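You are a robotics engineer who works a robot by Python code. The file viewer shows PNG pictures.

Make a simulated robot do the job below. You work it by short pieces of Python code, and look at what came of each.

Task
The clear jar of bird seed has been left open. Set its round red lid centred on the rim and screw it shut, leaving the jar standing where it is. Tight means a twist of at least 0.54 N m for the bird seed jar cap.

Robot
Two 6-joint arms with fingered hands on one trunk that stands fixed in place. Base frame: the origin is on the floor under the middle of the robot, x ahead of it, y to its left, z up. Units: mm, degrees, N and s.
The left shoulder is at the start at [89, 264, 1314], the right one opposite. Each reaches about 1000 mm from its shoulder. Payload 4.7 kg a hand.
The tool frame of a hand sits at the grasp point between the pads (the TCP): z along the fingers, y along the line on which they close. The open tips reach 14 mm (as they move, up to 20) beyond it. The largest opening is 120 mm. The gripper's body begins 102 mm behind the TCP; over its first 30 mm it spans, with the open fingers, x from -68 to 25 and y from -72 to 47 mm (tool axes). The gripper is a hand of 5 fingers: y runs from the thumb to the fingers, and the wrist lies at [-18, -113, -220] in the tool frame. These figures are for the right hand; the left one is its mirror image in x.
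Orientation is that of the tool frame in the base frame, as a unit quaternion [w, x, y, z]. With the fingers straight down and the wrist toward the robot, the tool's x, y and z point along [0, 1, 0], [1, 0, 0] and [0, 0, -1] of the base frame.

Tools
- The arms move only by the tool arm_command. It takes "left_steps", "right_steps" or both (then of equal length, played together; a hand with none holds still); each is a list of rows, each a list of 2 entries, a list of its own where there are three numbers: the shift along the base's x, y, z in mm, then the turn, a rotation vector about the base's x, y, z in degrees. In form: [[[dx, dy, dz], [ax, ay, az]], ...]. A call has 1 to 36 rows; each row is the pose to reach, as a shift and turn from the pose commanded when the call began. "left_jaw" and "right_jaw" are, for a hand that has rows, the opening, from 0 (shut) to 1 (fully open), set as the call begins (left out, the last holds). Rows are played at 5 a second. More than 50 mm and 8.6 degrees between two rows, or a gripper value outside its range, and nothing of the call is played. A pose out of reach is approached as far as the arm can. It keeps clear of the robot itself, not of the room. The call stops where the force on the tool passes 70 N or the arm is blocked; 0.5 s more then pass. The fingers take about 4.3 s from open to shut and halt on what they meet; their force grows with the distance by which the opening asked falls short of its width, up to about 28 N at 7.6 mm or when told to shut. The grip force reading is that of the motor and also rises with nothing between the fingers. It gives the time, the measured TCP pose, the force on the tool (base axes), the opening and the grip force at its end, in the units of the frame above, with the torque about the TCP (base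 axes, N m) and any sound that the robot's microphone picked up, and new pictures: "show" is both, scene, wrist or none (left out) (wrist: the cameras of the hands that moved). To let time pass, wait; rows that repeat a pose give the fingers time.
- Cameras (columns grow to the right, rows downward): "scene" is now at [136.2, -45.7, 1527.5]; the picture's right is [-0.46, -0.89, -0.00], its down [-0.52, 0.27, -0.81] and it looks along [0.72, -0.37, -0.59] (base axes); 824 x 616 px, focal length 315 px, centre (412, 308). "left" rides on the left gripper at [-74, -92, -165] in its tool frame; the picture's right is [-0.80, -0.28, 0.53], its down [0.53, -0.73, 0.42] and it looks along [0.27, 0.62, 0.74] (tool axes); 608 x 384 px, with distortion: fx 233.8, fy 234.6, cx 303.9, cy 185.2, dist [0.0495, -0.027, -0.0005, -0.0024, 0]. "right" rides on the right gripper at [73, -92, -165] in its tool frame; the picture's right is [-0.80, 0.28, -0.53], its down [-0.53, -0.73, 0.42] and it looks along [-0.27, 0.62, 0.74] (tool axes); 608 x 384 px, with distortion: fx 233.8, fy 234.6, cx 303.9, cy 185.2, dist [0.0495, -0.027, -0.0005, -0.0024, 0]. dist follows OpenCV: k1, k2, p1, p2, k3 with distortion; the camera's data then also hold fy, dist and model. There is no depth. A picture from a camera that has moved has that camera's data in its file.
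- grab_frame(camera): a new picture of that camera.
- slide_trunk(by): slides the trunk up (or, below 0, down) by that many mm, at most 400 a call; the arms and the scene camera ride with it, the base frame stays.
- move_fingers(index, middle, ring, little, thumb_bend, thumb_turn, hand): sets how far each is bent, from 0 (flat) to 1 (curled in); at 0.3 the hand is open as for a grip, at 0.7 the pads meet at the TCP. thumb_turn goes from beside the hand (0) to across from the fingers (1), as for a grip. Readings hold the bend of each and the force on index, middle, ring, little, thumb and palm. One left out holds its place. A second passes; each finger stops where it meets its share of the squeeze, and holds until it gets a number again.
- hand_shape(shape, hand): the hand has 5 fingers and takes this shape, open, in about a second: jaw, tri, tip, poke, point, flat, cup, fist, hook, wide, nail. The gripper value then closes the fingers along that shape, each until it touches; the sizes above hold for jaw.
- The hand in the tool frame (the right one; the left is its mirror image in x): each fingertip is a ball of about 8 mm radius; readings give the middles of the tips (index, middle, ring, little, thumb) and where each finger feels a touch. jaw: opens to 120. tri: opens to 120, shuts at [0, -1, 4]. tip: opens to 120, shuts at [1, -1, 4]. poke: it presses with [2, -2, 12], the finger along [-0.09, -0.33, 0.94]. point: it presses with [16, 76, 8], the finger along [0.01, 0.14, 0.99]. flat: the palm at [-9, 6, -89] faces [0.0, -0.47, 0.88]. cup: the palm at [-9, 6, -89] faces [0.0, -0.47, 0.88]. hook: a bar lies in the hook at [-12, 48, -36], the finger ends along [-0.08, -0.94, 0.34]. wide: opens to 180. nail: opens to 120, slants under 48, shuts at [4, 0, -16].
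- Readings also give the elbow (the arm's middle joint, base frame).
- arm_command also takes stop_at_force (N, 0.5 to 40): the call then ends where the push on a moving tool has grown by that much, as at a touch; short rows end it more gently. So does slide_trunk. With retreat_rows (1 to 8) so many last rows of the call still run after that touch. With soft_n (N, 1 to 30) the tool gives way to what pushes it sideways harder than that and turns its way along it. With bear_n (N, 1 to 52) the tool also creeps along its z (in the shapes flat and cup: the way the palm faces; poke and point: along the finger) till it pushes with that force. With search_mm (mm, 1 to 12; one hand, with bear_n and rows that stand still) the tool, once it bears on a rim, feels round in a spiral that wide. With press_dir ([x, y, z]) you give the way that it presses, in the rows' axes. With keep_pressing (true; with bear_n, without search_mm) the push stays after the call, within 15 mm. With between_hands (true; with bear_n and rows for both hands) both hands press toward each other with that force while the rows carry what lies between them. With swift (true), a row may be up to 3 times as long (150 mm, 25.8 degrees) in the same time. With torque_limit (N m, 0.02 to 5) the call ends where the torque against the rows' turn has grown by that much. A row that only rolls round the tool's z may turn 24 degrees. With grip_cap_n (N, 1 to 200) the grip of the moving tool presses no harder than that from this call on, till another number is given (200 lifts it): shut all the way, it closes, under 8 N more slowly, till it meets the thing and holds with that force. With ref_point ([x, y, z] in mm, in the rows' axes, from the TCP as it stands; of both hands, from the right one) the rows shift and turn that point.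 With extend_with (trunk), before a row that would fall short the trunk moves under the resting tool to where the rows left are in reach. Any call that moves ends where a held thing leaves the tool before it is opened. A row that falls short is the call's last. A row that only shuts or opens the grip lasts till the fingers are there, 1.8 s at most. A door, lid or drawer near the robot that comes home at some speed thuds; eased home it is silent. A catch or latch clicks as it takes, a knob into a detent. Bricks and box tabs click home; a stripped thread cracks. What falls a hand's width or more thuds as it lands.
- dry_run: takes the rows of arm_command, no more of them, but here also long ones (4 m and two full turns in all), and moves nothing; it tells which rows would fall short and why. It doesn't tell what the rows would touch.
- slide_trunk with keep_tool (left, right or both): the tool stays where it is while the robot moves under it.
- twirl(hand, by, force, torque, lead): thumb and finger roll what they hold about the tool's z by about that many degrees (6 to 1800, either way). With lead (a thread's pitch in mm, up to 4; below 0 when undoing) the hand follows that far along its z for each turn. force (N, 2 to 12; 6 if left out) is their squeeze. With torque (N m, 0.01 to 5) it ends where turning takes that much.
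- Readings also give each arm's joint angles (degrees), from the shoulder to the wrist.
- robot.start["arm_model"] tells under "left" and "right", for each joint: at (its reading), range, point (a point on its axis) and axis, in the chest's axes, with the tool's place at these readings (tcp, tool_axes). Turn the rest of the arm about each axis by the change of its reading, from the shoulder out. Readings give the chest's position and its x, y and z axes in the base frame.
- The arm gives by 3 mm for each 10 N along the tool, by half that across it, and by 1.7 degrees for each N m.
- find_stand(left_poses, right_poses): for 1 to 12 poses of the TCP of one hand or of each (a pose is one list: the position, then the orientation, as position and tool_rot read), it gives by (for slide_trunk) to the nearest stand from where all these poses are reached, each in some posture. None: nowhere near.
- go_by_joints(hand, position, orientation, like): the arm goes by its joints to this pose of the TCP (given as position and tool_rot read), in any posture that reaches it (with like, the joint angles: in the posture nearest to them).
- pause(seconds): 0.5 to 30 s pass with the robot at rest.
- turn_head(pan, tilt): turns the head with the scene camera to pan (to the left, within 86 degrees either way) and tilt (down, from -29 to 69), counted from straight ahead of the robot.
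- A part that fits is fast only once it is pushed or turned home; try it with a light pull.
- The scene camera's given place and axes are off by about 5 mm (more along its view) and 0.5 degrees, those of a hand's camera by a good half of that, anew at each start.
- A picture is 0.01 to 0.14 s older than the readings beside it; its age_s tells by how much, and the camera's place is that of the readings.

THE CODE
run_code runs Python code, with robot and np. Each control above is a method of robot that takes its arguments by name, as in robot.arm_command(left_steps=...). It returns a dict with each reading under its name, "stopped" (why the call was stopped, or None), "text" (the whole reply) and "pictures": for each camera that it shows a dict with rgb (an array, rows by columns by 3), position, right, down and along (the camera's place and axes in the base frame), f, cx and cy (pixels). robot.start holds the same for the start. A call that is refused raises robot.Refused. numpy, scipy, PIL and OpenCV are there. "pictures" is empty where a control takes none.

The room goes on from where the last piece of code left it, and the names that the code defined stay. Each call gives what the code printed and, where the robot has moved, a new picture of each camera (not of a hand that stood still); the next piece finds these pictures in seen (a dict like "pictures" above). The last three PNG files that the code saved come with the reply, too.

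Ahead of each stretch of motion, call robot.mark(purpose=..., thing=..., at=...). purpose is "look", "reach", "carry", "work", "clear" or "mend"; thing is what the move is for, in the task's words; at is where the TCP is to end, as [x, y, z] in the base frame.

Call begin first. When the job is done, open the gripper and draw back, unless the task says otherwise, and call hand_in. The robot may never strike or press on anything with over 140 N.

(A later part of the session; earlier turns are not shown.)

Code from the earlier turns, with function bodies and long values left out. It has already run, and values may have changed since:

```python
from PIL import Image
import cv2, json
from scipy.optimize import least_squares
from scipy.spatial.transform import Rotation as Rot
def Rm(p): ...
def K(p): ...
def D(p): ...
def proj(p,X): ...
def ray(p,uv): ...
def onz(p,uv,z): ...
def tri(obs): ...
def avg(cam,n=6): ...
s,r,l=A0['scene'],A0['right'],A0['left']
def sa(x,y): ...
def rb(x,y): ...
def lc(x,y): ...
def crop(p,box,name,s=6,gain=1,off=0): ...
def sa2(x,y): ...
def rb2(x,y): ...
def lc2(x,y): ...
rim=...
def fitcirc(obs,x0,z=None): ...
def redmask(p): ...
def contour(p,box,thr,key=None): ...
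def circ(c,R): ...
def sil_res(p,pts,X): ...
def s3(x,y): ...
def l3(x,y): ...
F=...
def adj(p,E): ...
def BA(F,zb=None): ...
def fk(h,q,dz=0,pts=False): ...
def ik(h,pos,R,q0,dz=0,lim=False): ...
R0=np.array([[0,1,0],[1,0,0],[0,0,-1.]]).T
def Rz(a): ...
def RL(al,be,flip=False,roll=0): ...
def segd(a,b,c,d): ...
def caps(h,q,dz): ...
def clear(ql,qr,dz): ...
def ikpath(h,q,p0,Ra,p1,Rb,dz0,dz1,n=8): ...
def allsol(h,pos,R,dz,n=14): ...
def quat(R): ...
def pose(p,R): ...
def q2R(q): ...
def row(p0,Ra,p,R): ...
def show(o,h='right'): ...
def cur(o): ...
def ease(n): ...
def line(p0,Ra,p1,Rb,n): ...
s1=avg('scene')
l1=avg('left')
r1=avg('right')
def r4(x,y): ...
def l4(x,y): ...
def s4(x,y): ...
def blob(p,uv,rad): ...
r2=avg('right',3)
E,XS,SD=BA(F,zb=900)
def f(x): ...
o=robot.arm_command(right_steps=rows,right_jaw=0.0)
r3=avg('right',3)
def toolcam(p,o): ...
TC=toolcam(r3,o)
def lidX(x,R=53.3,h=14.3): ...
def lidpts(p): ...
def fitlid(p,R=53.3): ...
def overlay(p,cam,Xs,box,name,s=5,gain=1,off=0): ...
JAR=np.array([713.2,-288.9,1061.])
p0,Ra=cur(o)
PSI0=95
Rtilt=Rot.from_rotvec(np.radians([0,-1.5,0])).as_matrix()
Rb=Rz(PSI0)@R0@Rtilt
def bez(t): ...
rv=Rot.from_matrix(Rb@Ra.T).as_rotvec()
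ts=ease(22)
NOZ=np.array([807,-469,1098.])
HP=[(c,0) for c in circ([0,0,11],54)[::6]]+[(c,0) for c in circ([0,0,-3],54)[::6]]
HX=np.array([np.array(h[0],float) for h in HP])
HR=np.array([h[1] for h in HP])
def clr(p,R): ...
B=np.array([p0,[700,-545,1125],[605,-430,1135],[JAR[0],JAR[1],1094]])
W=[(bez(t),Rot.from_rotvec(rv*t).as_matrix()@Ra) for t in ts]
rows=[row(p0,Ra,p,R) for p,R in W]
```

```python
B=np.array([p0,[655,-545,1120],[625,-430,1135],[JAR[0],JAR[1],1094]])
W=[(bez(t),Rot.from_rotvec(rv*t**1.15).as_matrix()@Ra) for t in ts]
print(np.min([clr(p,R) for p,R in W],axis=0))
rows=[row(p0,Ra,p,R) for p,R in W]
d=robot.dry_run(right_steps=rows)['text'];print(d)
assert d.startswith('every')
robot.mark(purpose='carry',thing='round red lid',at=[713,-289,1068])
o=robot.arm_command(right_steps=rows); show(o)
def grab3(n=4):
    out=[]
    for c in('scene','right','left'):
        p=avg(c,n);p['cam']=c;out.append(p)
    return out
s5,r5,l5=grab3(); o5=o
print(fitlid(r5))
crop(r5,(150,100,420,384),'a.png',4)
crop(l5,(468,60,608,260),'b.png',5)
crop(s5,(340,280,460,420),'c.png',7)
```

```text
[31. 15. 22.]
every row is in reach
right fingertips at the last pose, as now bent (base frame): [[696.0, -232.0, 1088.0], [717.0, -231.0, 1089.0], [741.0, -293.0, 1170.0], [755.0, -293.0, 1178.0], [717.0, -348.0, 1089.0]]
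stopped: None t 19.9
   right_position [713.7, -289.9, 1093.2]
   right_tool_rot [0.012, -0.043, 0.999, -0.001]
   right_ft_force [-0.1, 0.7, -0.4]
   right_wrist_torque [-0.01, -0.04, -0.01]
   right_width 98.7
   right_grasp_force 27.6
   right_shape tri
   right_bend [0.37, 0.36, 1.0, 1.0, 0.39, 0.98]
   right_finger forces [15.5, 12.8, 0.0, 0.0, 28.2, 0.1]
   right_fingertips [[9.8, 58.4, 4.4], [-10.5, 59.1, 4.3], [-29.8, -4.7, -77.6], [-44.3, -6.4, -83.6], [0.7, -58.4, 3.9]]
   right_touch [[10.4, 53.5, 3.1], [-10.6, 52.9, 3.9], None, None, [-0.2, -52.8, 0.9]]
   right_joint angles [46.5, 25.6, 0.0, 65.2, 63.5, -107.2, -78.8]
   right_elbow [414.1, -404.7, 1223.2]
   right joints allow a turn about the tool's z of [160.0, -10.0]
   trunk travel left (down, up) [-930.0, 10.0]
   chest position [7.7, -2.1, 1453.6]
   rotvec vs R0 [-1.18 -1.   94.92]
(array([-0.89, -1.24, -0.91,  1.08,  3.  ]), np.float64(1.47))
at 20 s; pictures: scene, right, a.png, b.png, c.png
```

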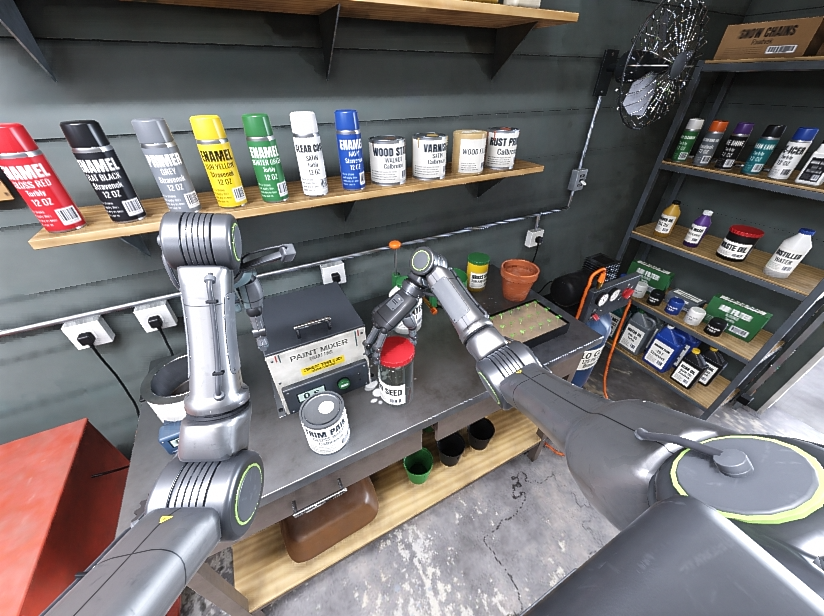

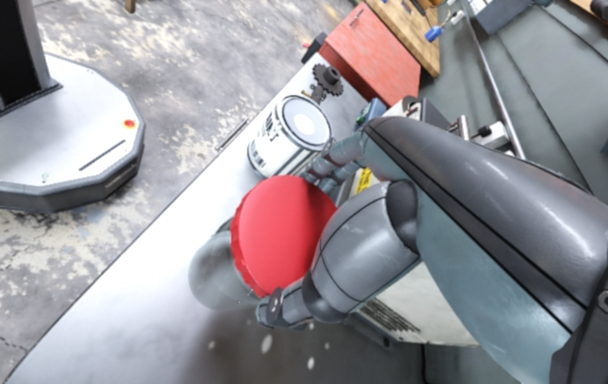

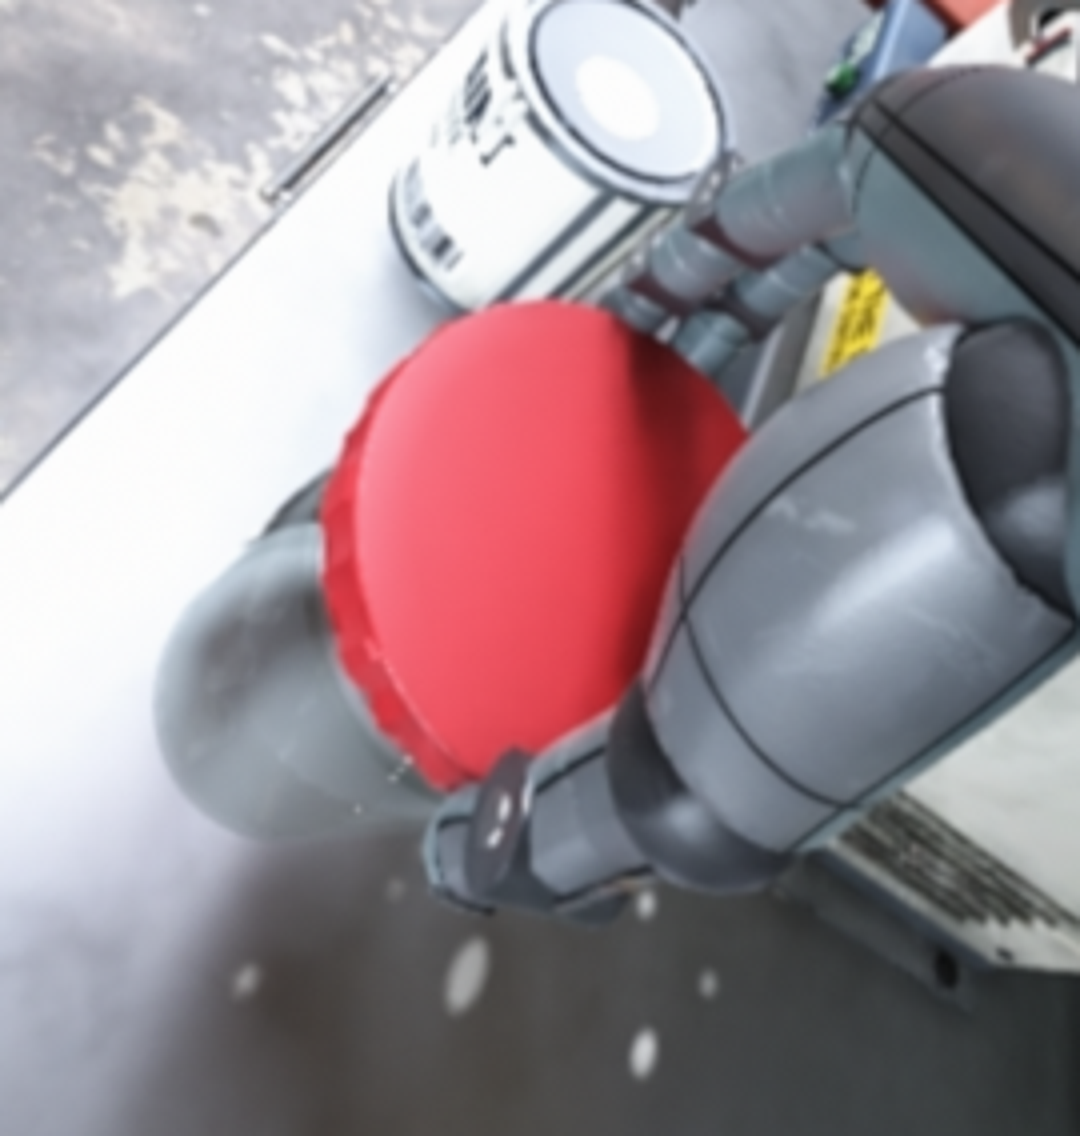

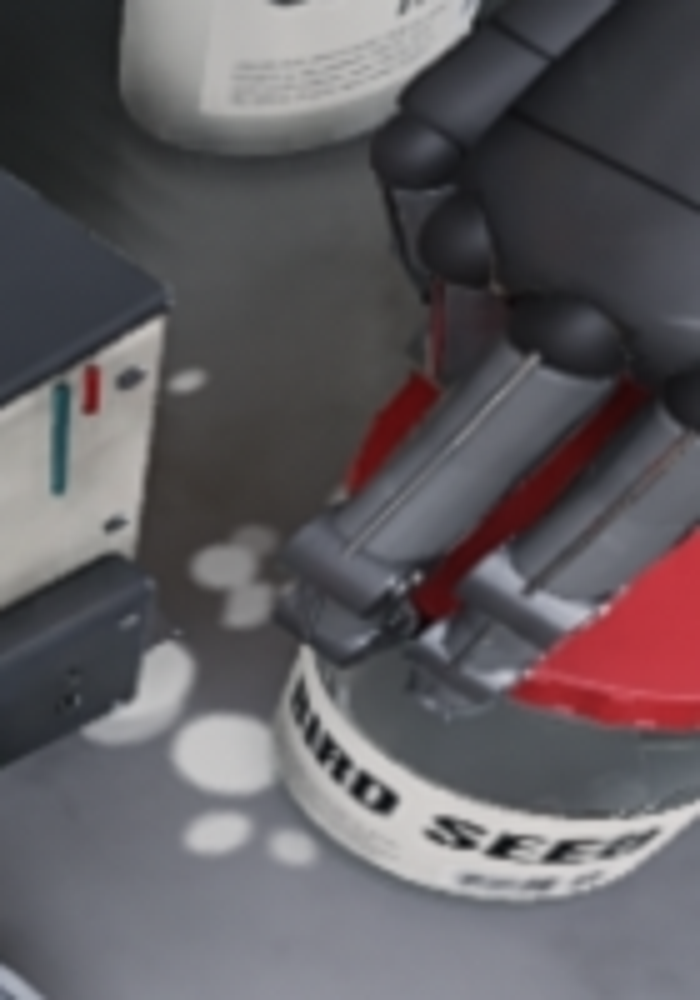

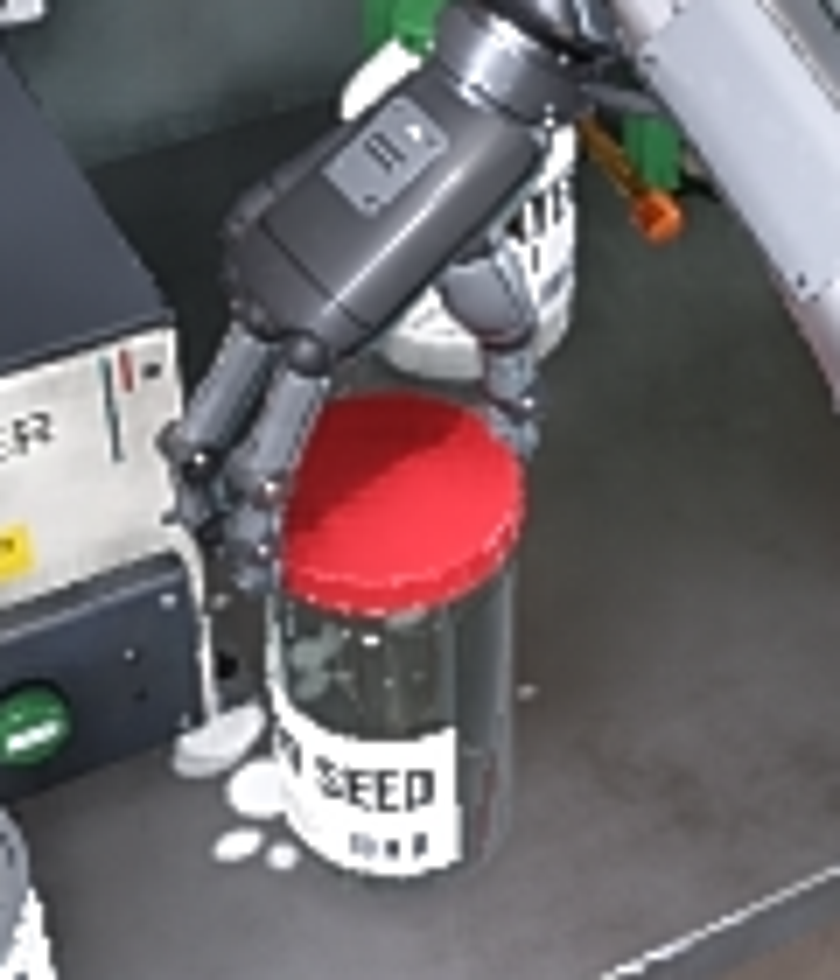

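```python
def r5c(x,y): return np.array([150+x/4-.5,100+y/4-.5])
def l5c(x,y): return np.array([468+x/5-.5,60+y/5-.5])
def s5c(x,y): return np.array([340+x/7-.5,280+y/7-.5])
add={'sp1':[(r5,r5c(467,975))],'sp2':[(r5,r5c(644,1054)),(l5,l5c(187,381))],'sp3':[(r5,r5c(246,981)),(s5,s5c(527,692))],'sp6':[(r5,r5c(646,903))],'can':[(r5,r5c(617,99))],'bolt':[(r5,r5c(946,969))],
'sp4':[(l5,l5c(217,833)),(s5,s5c(239,845))],'sp5':[(l5,l5c(293,847)),(s5,s5c(283,855))],'screwtop':[(l5,l5c(130,378)),(s5,s5c(152,371))]}
for k,v in add.items(): F[k][1].extend(v)
E,XS,SD=BA(F,zb=900)
print(fitcirc([(adj(p,E),u) for p,u in rim],[700,-280,1070,50])[0])
print('r5 rim',fitcirc([(adj(r5,E),[r5c(*a) for a in[(322,590),(330,640),(355,705),(405,765),(440,795)]])],[713,-289,1061,50],z=1061))
print('r5 rim radii',np.linalg.norm(onz(adj(r5,E),[r5c(*a) for a in[(355,710),(405,765),(440,797)]],1061)[:,:2]-JAR[:2],axis=1))
print('r5 base',fitcirc([(adj(r5,E),[r5c(*a) for a in[(185,610),(162,655),(153,705),(165,765),(205,815),(270,841)]])],[713,-289,902,50],z=903))
TC=toolcam(r5,o5); print(TC['position'])
print(fitlid(r2,53.5),fitlid(r3,53.5))
pos,R=cur(o5)
LX=lidX(np.array([0,0.5,-3,0.4,2.0]),53.5)@R.T+pos
JX=np.r_[circ(JAR,50.5),circ([JAR[0],JAR[1],900],50.5)]
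overlay(r5,adj(r5,E),[(LX,(0,255,0)),(JX,(0,0,255))],(175,160,350,330),'a.png',6)
overlay(l5,adj(l5,E),[(LX,(0,255,0)),(JX,(0,255,255))],(508,110,608,250),'b.png',7)
overlay(s5,adj(s5,E),[(LX,(0,255,0)),(JX,(0,255,255))],(365,325,430,415),'c.png',11)
```

```text
rms 20.815419649520795 bench 899.8224495265782 0.6672692307982999
[[-1.53 -5.3  -4.56  0.12 -0.15 -0.28]
 [ 3.88  0.78  4.04  0.2   0.17  0.09]
 [ 0.82 -0.52  2.76  0.3   0.23 -0.14]]
[ 715.3 -290.7 1060.8   49. ]
r5 rim (array([ 718.3, -284. , 1056. ,   53.2]), array([-0. , -0. ,  0.2, -0.3,  0.2]))
r5 rim radii [47.23212826 47.32450455 49.03015995]
r5 base (array([ 713.2, -291.2,  903.7,   48.7]), array([ 0. , -0.1,  0.1,  0.1, -0.1,  0. ]))
[  69.84173898  -87.97625047 -163.47893037]
(array([ 0.24,  3.8 , -2.4 ,  1.96, -0.72]), np.float64(0.35)) (array([ 0.23,  2.66, -3.22,  2.28,  1.25]), np.float64(0.37))
at 20 s; pictures: a.png, b.png, c.png
```

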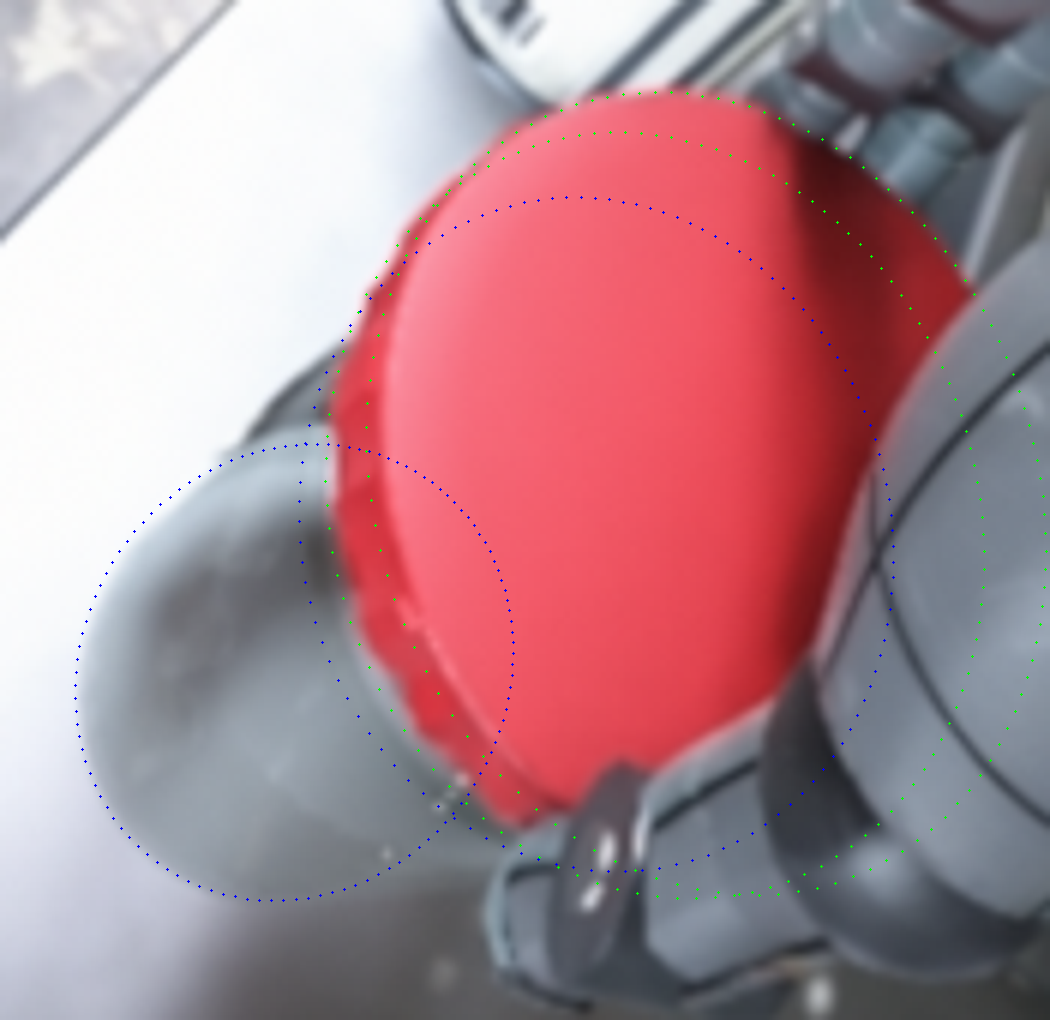

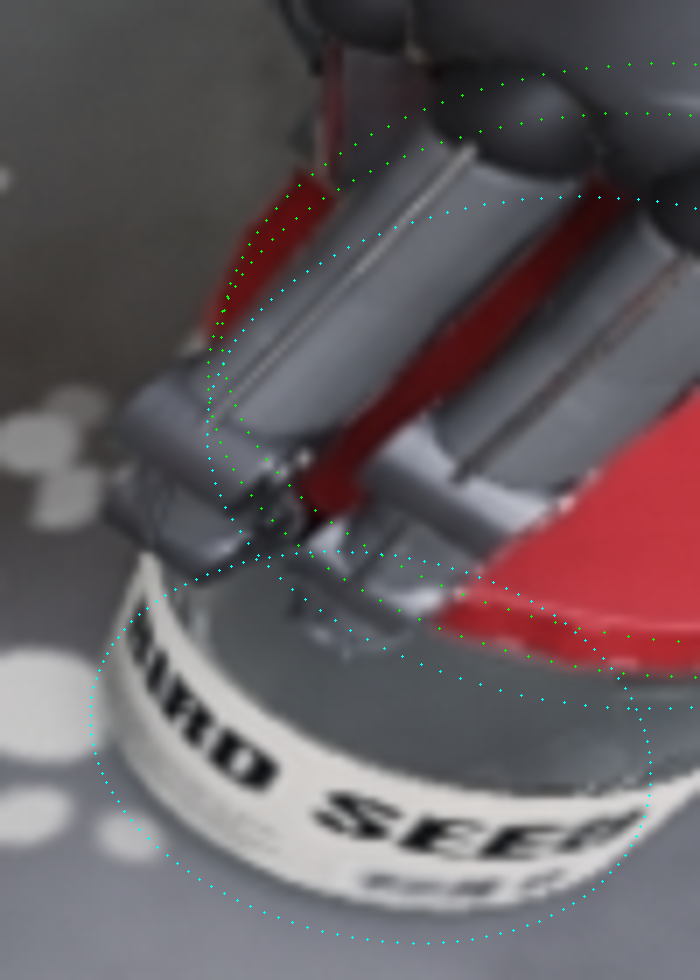

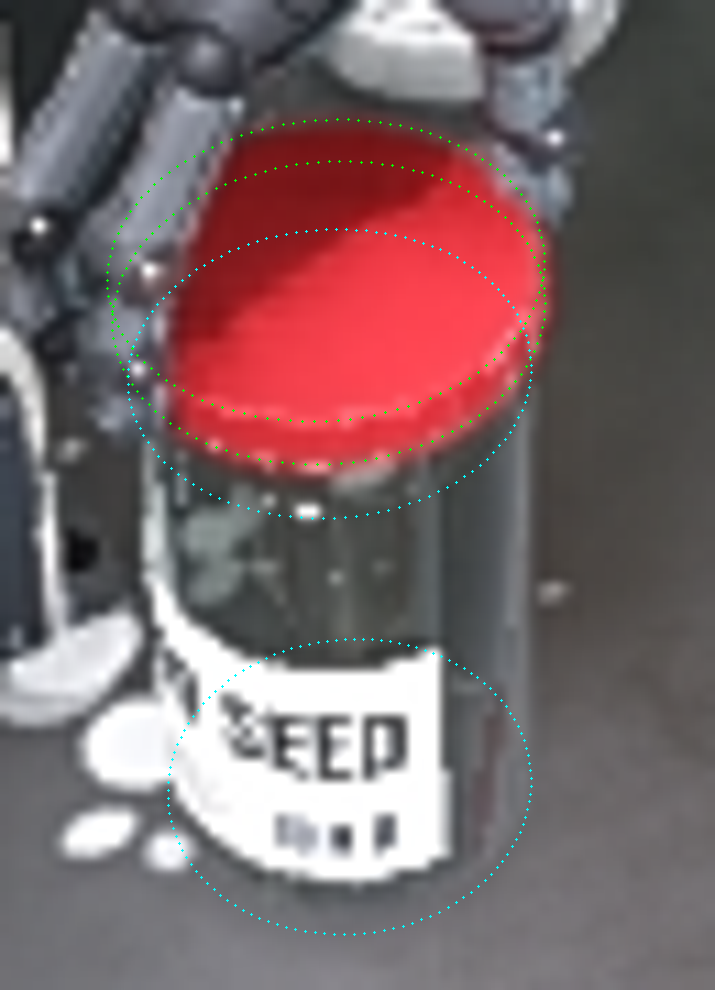

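```python
for n in F:
    for i,(p,uv) in reversed(list(enumerate(F[n][1]))):
        e=proj(adj(p,E),XS[n])[0]-uv
        if np.abs(e).max()>1: print(n,p['cam'],np.round(p['position']),e.round(1))
        if np.abs(e).max()>5: F[n][1].pop(i)
E,XS,SD=BA(F,zb=900)
print(fitcirc([(adj(p,E),u) for p,u in rim],[700,-280,1070,50])[0])
lab=[(l,[lc(*a) for a in[(338,545),(380,600),(440,645),(520,683),(595,703)]]),
(l1,[l4(*a) for a in[(612,635),(660,705),(740,760),(850,793),(960,801),(1050,785)]]),
(r,[rb(*a) for a in[(308,248),(260,245),(210,255),(175,283),(163,350),(185,395),(220,432),(254,457)]]),
(s,[sa(*a) for a in[(260,480),(300,510),(370,526),(448,518)]])]
print('label top',fitcirc([(adj(p,E),u) for p,u in lab],[700,-280,1000,50]))
print('r5 base',fitcirc([(adj(r5,E),[r5c(*a) for a in[(185,610),(162,655),(153,705),(165,765),(205,815),(270,841)]])],[713,-289,902,50],z=902)[0])
TC=toolcam(r5,o5); print(TC['position'])
print(fitlid(r2,53.5),fitlid(r3,53.5))
for n in['lab1','lab2','lab3','bodycorner','screwtop']: print(n,XS[n].round(1),SD[n].round(1))
print('lid centre now',pos+R@[0,0.5,11])
```

```text
sp3 right [ 646. -451. 1151.] [-1.2  0.2]
sp6 right [ 643. -387. 1256.] [-41.7 -20. ]
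bolt right [ 643. -387. 1256.] [-88.  -58.6]
bolt right [ 410. -418. 1334.] [ 1.  -0.2]
rms 0.730382650913136 bench 899.7947701599239 0.6697378631313496
[[-1.57 -5.07 -5.17  0.11 -0.18 -0.3 ]
 [ 4.5   1.44  3.55  0.2   0.2   0.07]
 [ 0.75 -0.5   2.65  0.26  0.19 -0.17]]
[ 715.1 -291.  1060.8   49.1]
label top (array([ 716.1, -293.2, 1002.2,   52.2]), array([ 0. , -0.1,  0.1,  0.4,  0.3, -0. ,  0.8,  1.1, -0. , -0.5, -0.9, -0.4, -0. ,  0.5,  0.1,  0.2,  0.2,  0. ,  0.1, -2.3, -1.8, -0.8,  2. ]))
r5 base [ 714.  -291.4  902.    48.9]
[  69.12024841  -88.59568316 -163.88697588]
(array([-0.39,  3.16, -2.73,  1.96, -0.67]), np.float64(0.35)) (array([-0.4 ,  2.01, -3.57,  2.29,  1.3 ]), np.float64(0.37))
lab1 [ 662.9 -295.2 1003.8] [1.1 0.6 1.5]
lab2 [ 665.8 -294.7  918.1] [1.2 0.6 1.7]
lab3 [ 751.6 -255.8 1001.4] [0.7 0.7 1. ]
bodycorner [ 801.6 -239.9 1127.1] [1.1 1.1 1.3]
screwtop [ 796.6 -228.  1114.7] [0.9 0.9 1.2]
lid centre now [ 713.92173811 -289.41247606 1082.20167501]
at 20 s; pictures: none, as the robot has not moved
```

```python
JAR=np.array([714.8,-291.2,1060.8])
robot.mark(purpose='carry',thing='round red lid',at=[714.8,-291.8,1066])
rows=[[[1.0*min(1,(i+1)/2),-1.9*min(1,(i+1)/2),-d],[0,0,0]] for i,d in enumerate([4,9,14,17]+list(np.arange(18,36,1.0)))]
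o=robot.arm_command(right_steps=rows,stop_at_force=4); show(o)
s6,r6,l6=grab3(); o6=o
def views(s_,r_,l_):
    crop(r_,(175,140,375,340),'a.png',5)
    crop(l_,(488,100,608,250),'b.png',6)
    crop(s_,(355,320,440,415),'c.png',10)
views(s6,r6,l6)
```

```text
stopped: stopped in row 20 (right hand): the force on the tool changed by as much as was asked; the commanded pose now lies on the row's line, as far along as the tool got t 24.5
   right_position [714.5, -291.0, 1063.8]
   right_tool_rot [0.013, -0.044, 0.999, 0.0]
   right_ft_force [-0.1, -0.5, 2.2]
   right_wrist_torque [0.05, -0.02, -0.01]
   right_width 97.7
   right_grasp_force 28.1
   right_shape tri
   right_bend [0.37, 0.37, 1.0, 1.0, 0.4, 0.98]
   right_finger forces [15.0, 12.5, 0.0, 0.1, 28.0, 0.2]
   right_fingertips [[9.8, 58.4, 4.4], [-9.8, 58.7, 3.6], [-29.8, -4.7, -77.6], [-44.3, -6.4, -83.6], [-0.2, -58.8, 2.7]]
   right_touch [[11.2, 52.8, 4.5], [-10.8, 53.4, 4.3], None, None, [-0.4, -53.0, -0.3]]
   right_joint angles [45.5, 24.8, 0.0, 62.3, 62.0, -104.9, -82.3]
   right_elbow [409.2, -398.2, 1215.9]
   right joints allow a turn about the tool's z of [170.0, -20.0]
   trunk travel left (down, up) [-930.0, 10.0]
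   chest position [7.5, -2.0, 1453.6]
   stopped in row 20 (right hand) the force on the tool changed by as much as was asked; the commanded pose now lies on the row's line, as far along as the tool got
   rotvec vs R0 [-1.18 -1.18 95.04]
at 24 s; pictures: scene, right, a.png, b.png, c.png
```

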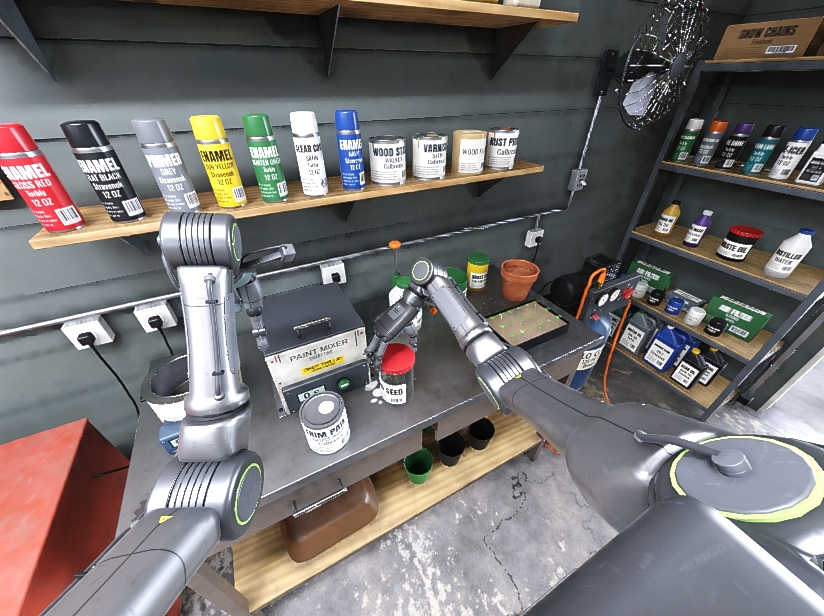

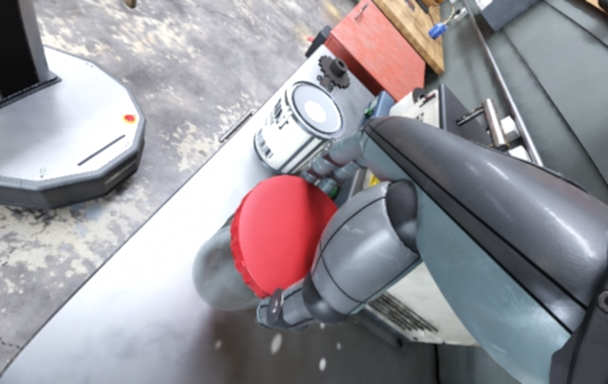

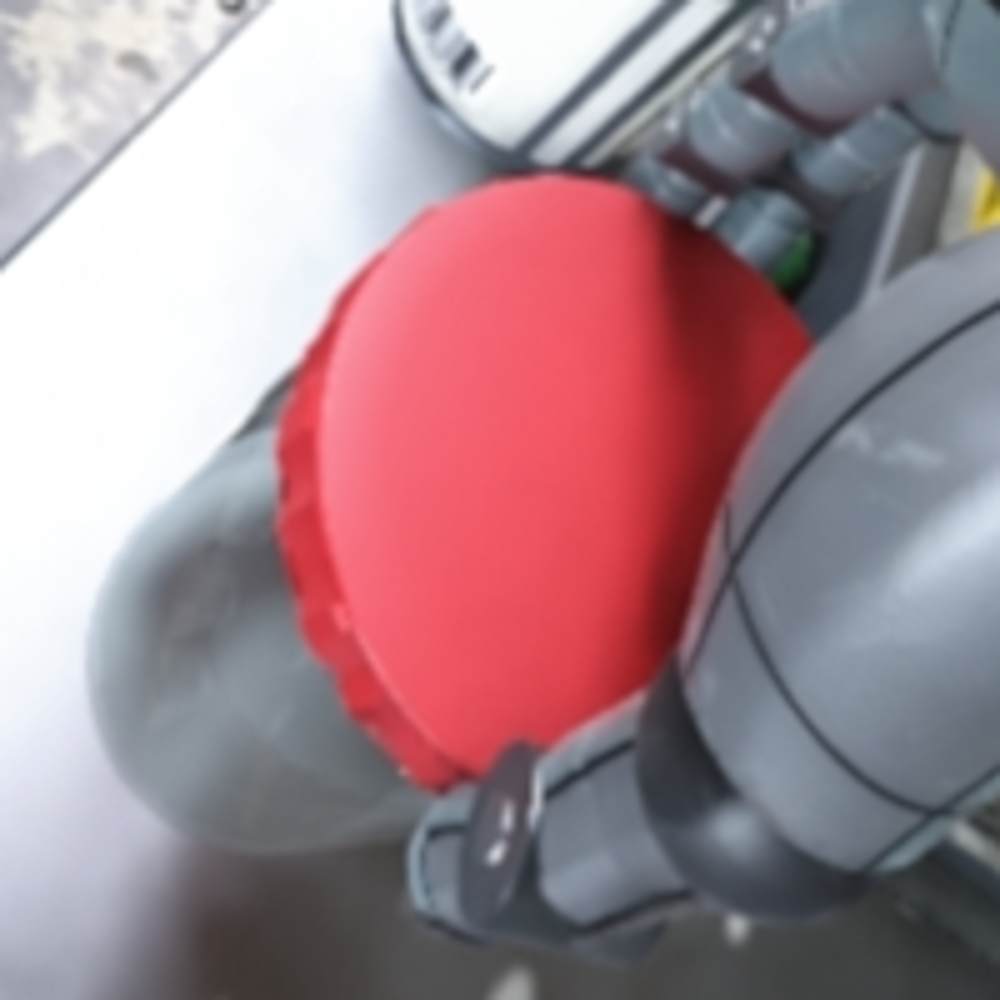

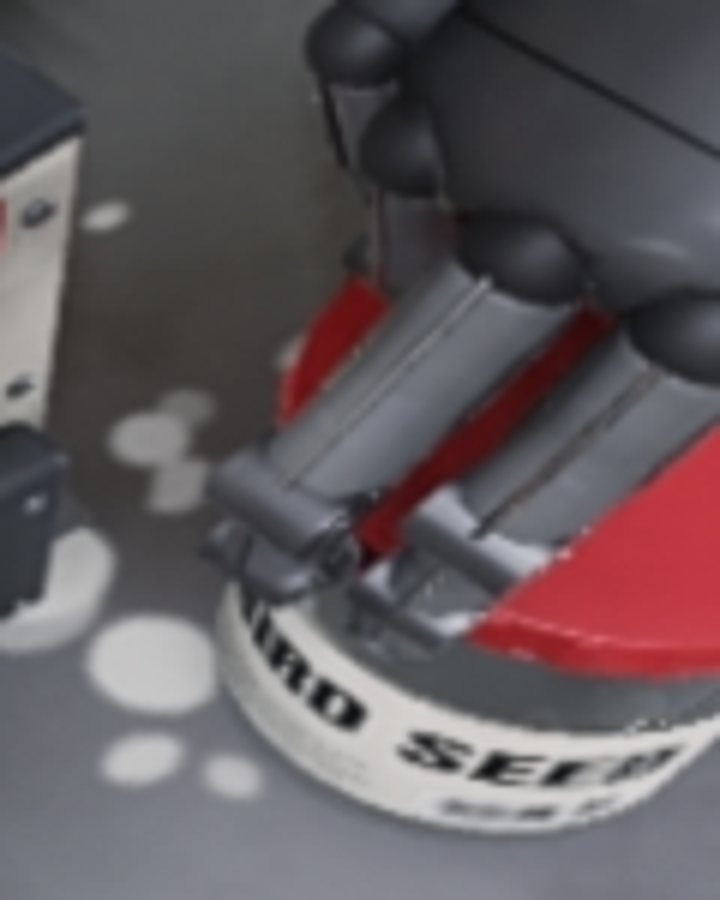

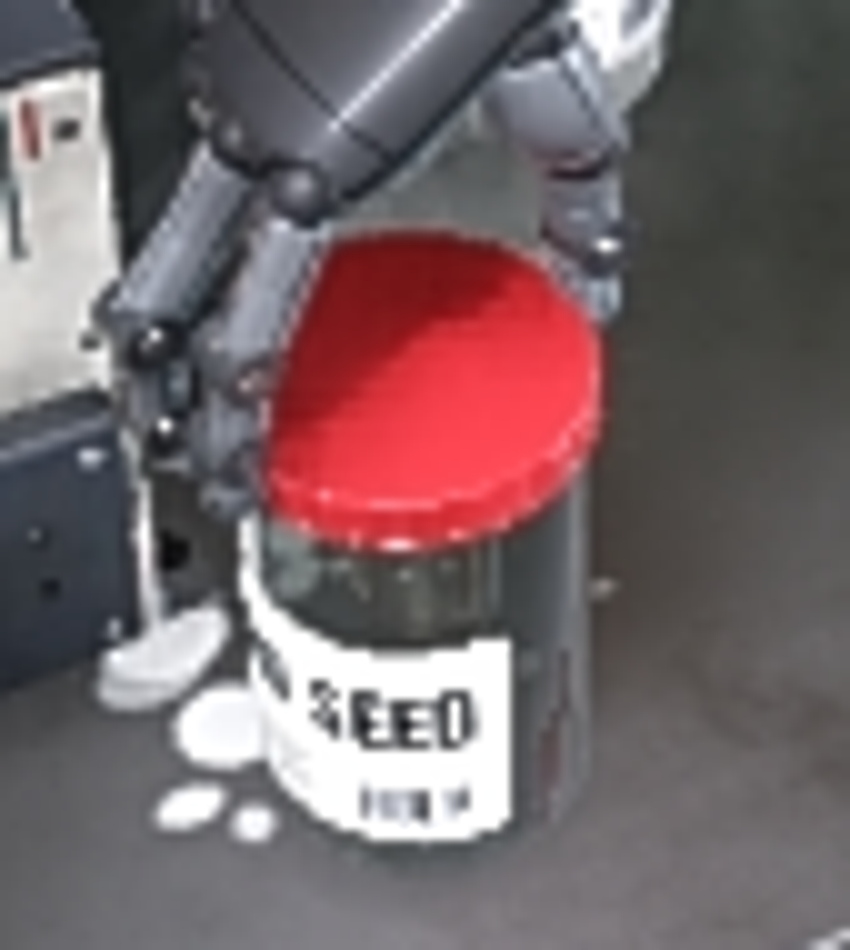

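```python
robot.mark(purpose='work',thing='round red lid',at=[714.5,-291,1062])
def yaw(o):
    R=q2R(o['right_tool_rot']); return round(float(np.degrees(np.arctan2(R[1,1],R[0,1]))),1)
def brief(o):
    print('stopped:',o['stopped'],'| t',o['time'],'yaw',yaw(o))
    for k,v in o.items():
        if k in('text','pictures','stopped','time','chest axes','head pan, tilt','chest position','right_elbow','right_shape','right_bend') or k.startswith(('left_','trunk','stopped')): continue
        print('  ',k,v)
rows=[[[0,0,0],[0,0,-a]] for a in (0,0,3,8,14,20,25)]
o=robot.arm_command(right_steps=rows,bear_n=12,press_dir=[0,0,-1],torque_limit=0.3); brief(o)
s7,r7,l7=grab3(); views(s7,r7,l7)
```

```text
stopped: None | t 26.4 yaw 70.2
   right_position [714.1, -289.9, 1062.4]
   right_tool_rot [0.014, 0.172, 0.985, -0.001]
   right_ft_force [-2.9, -0.6, 13.5]
   right_wrist_torque [0.3, -0.09, 0.12]
   right_width 98.5
   right_grasp_force 28.0
   right_finger forces [13.9, 12.2, 0.0, 0.1, 27.1, 0.0]
   right_fingertips [[10.6, 58.2, 5.2], [-9.8, 58.7, 3.6], [-29.8, -4.7, -77.6], [-44.3, -6.4, -83.6], [-0.2, -58.8, 2.7]]
   right_touch [[10.9, 53.1, 2.6], [-10.3, 53.0, 4.3], None, None, [-0.3, -53.1, -0.3]]
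   right_joint angles [38.4, 25.5, 0.0, 76.0, 58.5, -93.8, -57.0]
   right joints allow a turn about the tool's z of [150.0, -50.0]
at 26 s; pictures: scene, right, a.png, b.png, c.png
```

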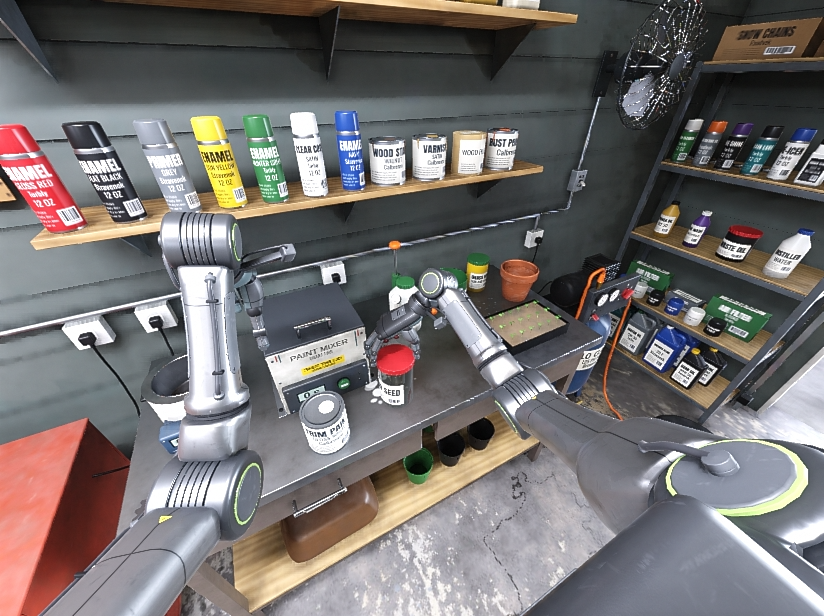

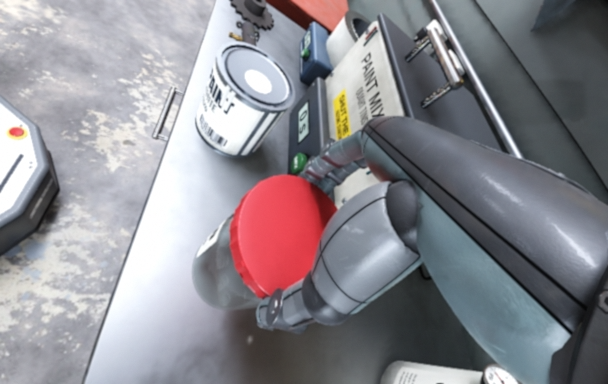

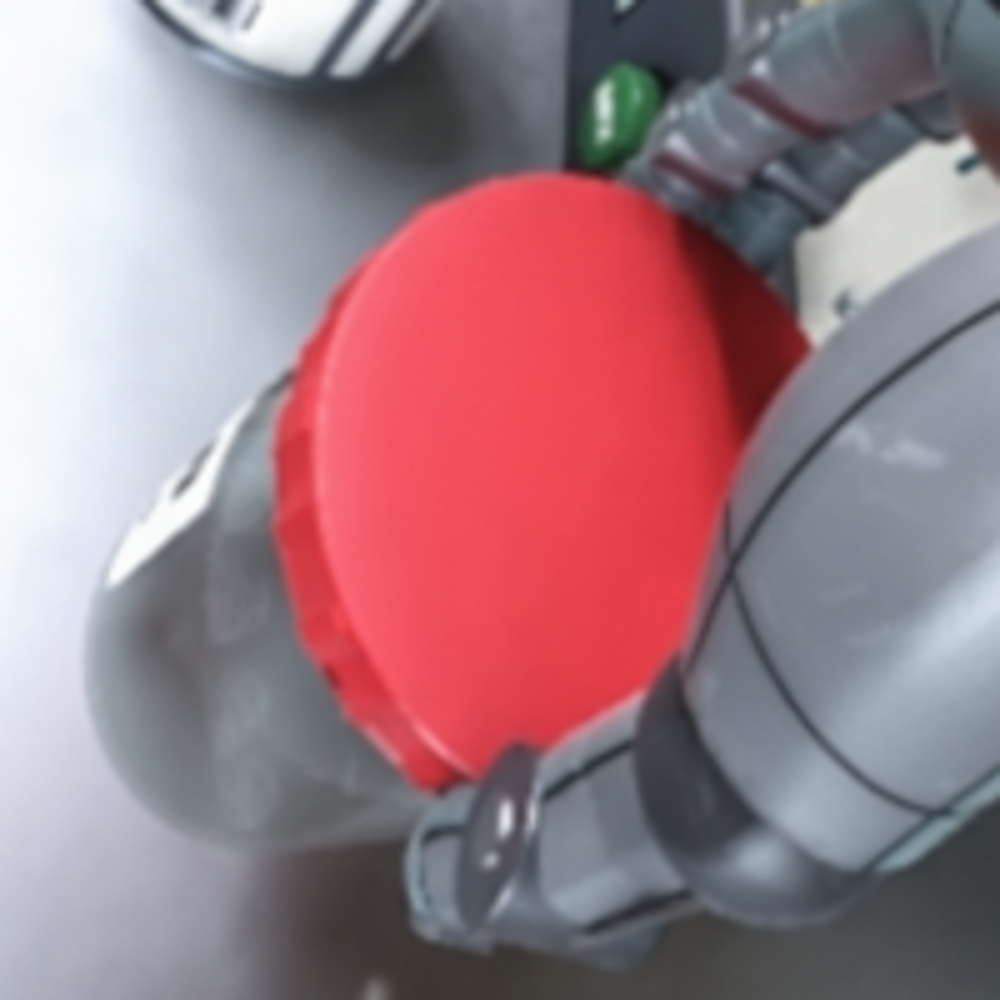

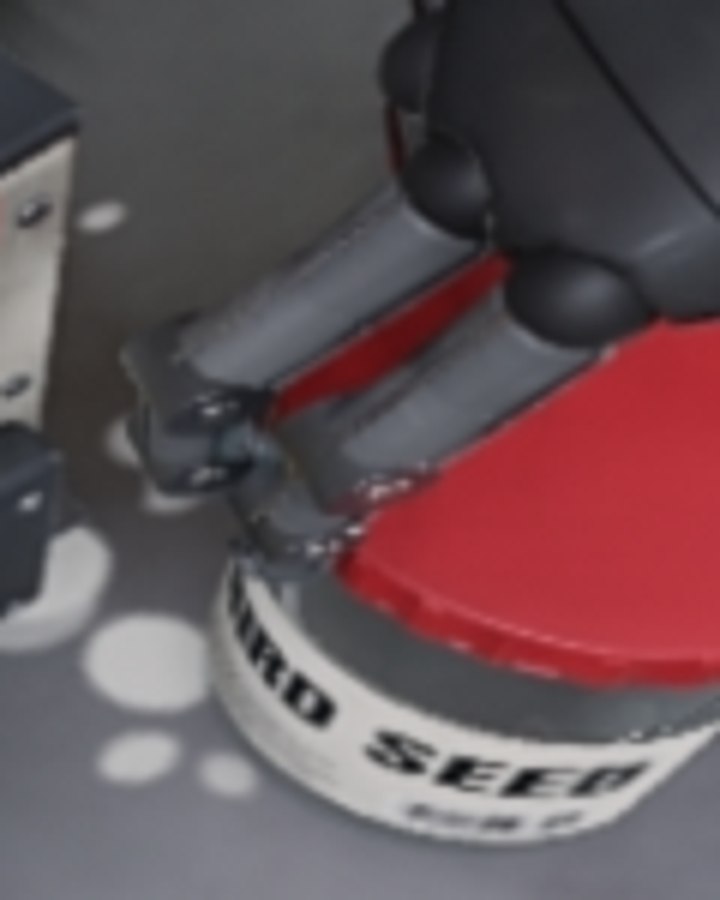

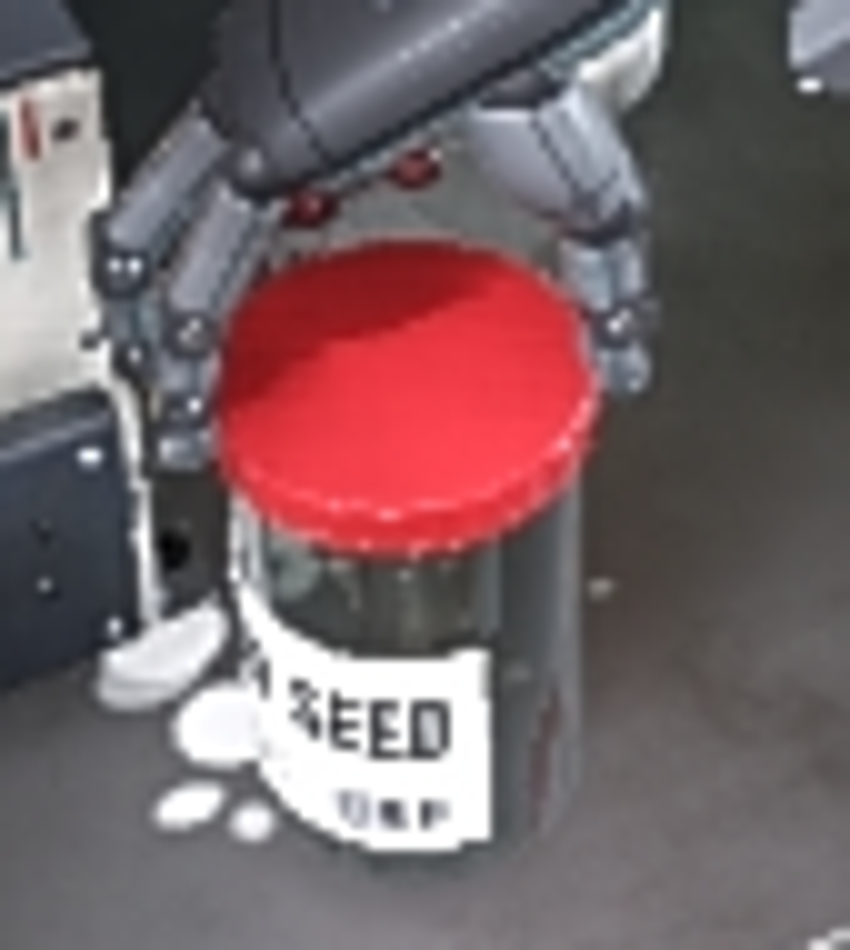

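```python
from scipy.ndimage import map_coordinates, gaussian_filter
def gray(p,sg=0.7): return gaussian_filter(np.asarray(p['rgb'],float).mean(2),sg)
def samp(g,uv): return map_coordinates(g,[uv[:,1],uv[:,0]],order=1,mode='nearest')
def nrm(a): return (a-a.mean())/a.std()
def cyl(a0,a1,z0,z1):
    A,Z=np.meshgrid(np.radians(np.arange(a0,a1,1.5)),np.arange(z0,z1,2.))
    return np.c_[50.5*np.cos(A.ravel()),50.5*np.sin(A.ravel()),Z.ravel()]
gx,gy=np.meshgrid(np.arange(700,745,1.5),np.arange(-240,-205,1.5)); BG=np.c_[gx.ravel(),gy.ravel(),np.full(gx.size,900.)]
def jarpose(s_,l_,th0=0):
    J=np.array([JAR[0],JAR[1],0]); items=[]
    for ref,p,X in[(s1,s_,cyl(115,195,912,1010)),(l1,l_,cyl(55,150,914,1008))]:
        c=adj(ref,E); g0,g=gray(ref),gray(p); uv=proj(c,BG); t0=nrm(samp(g0,uv))
        sh=least_squares(lambda d:nrm(samp(g,uv+d-10))-t0,[10.,10.],diff_step=1e-2).x-10
        items.append((c,g,sh,X,nrm(samp(g0,proj(c,X+J)))))
    def f(x):
        x=x-100
        return np.concatenate([nrm(samp(g,proj(c,X@Rz(x[2]).T+J+[x[0],x[1],0])+sh))-t for c,g,sh,X,t in items])
    best=min((least_squares(f,[100,100,100+th0+a],diff_step=2e-3,loss='soft_l1',f_scale=.3) for a in(-20,-14,-8,-3,0,5)),key=lambda o:o.cost)
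    return (best.x-100).round(1),round(best.fun.std(),2)
for a in[(s5,l5),(s6,l6),(s7,l7)]: print(jarpose(*a))
print(o['text'])
```

```text
(array([-0.,  0.,  0.]), np.float64(0.16))
(array([ 0.8, -2.2,  0.4]), np.float64(0.34))
(array([-0.9,  0.5, -5.1]), np.float64(0.28))
time: 26.4
left_position: [708.9, -0.1, 1295.9]
left_tool_rot: [0.0, 0.707, 0.707, 0.002]
left_ft_force: [0.2, 0.0, -1.3]
left_wrist_torque: [0.0, 0.0, 0.0]
left_width: 119.4
left_grasp_force: 0.0
left_shape: jaw
left_bend: [0.3, 0.3, 0.3, 0.3, 0.3, 0.97]
left_finger forces: [0.0, 0.0, 0.1, 0.0, 0.0, 0.0]
left_fingertips: [[-6.8, 67.6, 4.6], [13.5, 68.3, 4.9], [32.4, 68.3, -1.0], [50.6, 66.8, -22.2], [-0.3, -68.5, 2.7]]
left_joint angles: [59.7, -13.2, 0.0, 95.4, -16.5, -115.7, 14.2]
left_elbow: [423.1, 106.6, 1248.6]
right_position: [714.1, -289.9, 1062.4]
right_tool_rot: [0.014, 0.172, 0.985, -0.001]
right_ft_force: [-2.9, -0.6, 13.5]
right_wrist_torque: [0.3, -0.09, 0.12]
right_width: 98.5
right_grasp_force: 28.0
right_shape: tri
right_bend: [0.37, 0.37, 1.0, 1.0, 0.4, 0.98]
right_finger forces: [13.9, 12.2, 0.0, 0.1, 27.1, 0.0]
right_fingertips: [[10.6, 58.2, 5.2], [-9.8, 58.7, 3.6], [-29.8, -4.7, -77.6], [-44.3, -6.4, -83.6], [-0.2, -58.8, 2.7]]
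right_touch: [[10.9, 53.1, 2.6], [-10.3, 53.0, 4.3], -, -, [-0.3, -53.1, -0.3]]
right_joint angles: [38.4, 25.5, 0.0, 76.0, 58.5, -93.8, -57.0]
right_elbow: [371.9, -415.5, 1179.5]
right joints allow a turn about the tool's z of: [150.0, -50.0]
trunk travel left (down, up): [-930.0, 10.0]
chest position: [4.8, -0.9, 1453.6]
chest axes: [[1.0, 0.0, -0.003], [0.0, 1.0, 0.0011], [0.003, -0.0011, 1.0]]
head pan, tilt: [-27.4, 35.6]
at 26 s; pictures: none, as the robot has not moved
```

```python
def turnrows(o,angles,tilt=(0,0),shift=(0,0,0),nfix=2):
    pos,R=cur(o); w=R@np.array([tilt[0],tilt[1],0.]); rows=[]
    for i,a in enumerate(angles):
        k=min(1,(i+1)/nfix)
        M=Rz(-a)@Rot.from_rotvec(np.radians(w*k)).as_matrix()
        rows.append([[float(v*k) for v in shift],[float(v) for v in np.degrees(Rot.from_matrix(M).as_rotvec())]])
    return rows
def wr(o):
    pos,R=cur(o); Fo=np.array(o.get('right_mean force') or o['right_ft_force'],float); T=np.array(o['right_wrist_torque'],float)
    rz=-(pos[2]-900)/1000; N=Fo[2]+1.5
    print('tool F',(R.T@Fo).round(1),'tool T',(R.T@T).round(2),'CoP',np.round([(rz*Fo[0]-T[1])/N*1000,(T[0]+rz*Fo[1])/N*1000]))
rows=turnrows(o,[0,0,1,5,12,20,28,35,40],tilt=(-1.3,0),shift=(-1,-0.7,0))
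o=robot.arm_command(right_steps=rows,bear_n=20,press_dir=[0,0,-1],torque_limit=0.3); brief(o); wr(o)
s8,r8,l8=grab3(); views(s8,r8,l8); print(jarpose(s8,l8,-5))
```

```text
stopped: None | t 29.6 yaw 30.7
   right_position [713.4, -290.6, 1060.5]
   right_tool_rot [0.019, 0.495, 0.869, 0.004]
   right_ft_force [-2.1, 2.0, 19.9]
   right_wrist_torque [-0.1, 0.18, 0.1]
   right_width 96.6
   right_grasp_force 27.8
   right_finger forces [13.9, 13.1, 0.0, 0.0, 29.1, 0.0]
   right_fingertips [[10.6, 57.0, 5.4], [-10.4, 58.3, 3.0], [-29.8, -4.7, -77.6], [-44.3, -6.4, -83.6], [-2.0, -58.9, 2.3]]
   right_touch [[10.9, 51.7, 3.1], [-10.8, 53.1, 4.1], None, None, [-2.1, -52.5, 0.1]]
   right_joint angles [30.4, 22.1, 0.0, 93.4, 36.0, -84.8, -17.0]
   right joints allow a turn about the tool's z of [110.0, -90.0]
tool F [  2.2  -0.3 -20. ] tool T [ 0.2   0.01 -0.11] CoP [  7. -20.]
(array([-0.2,  0.5, -6.3]), np.float64(0.22))
at 30 s; pictures: scene, right, a.png, b.png, c.png
```

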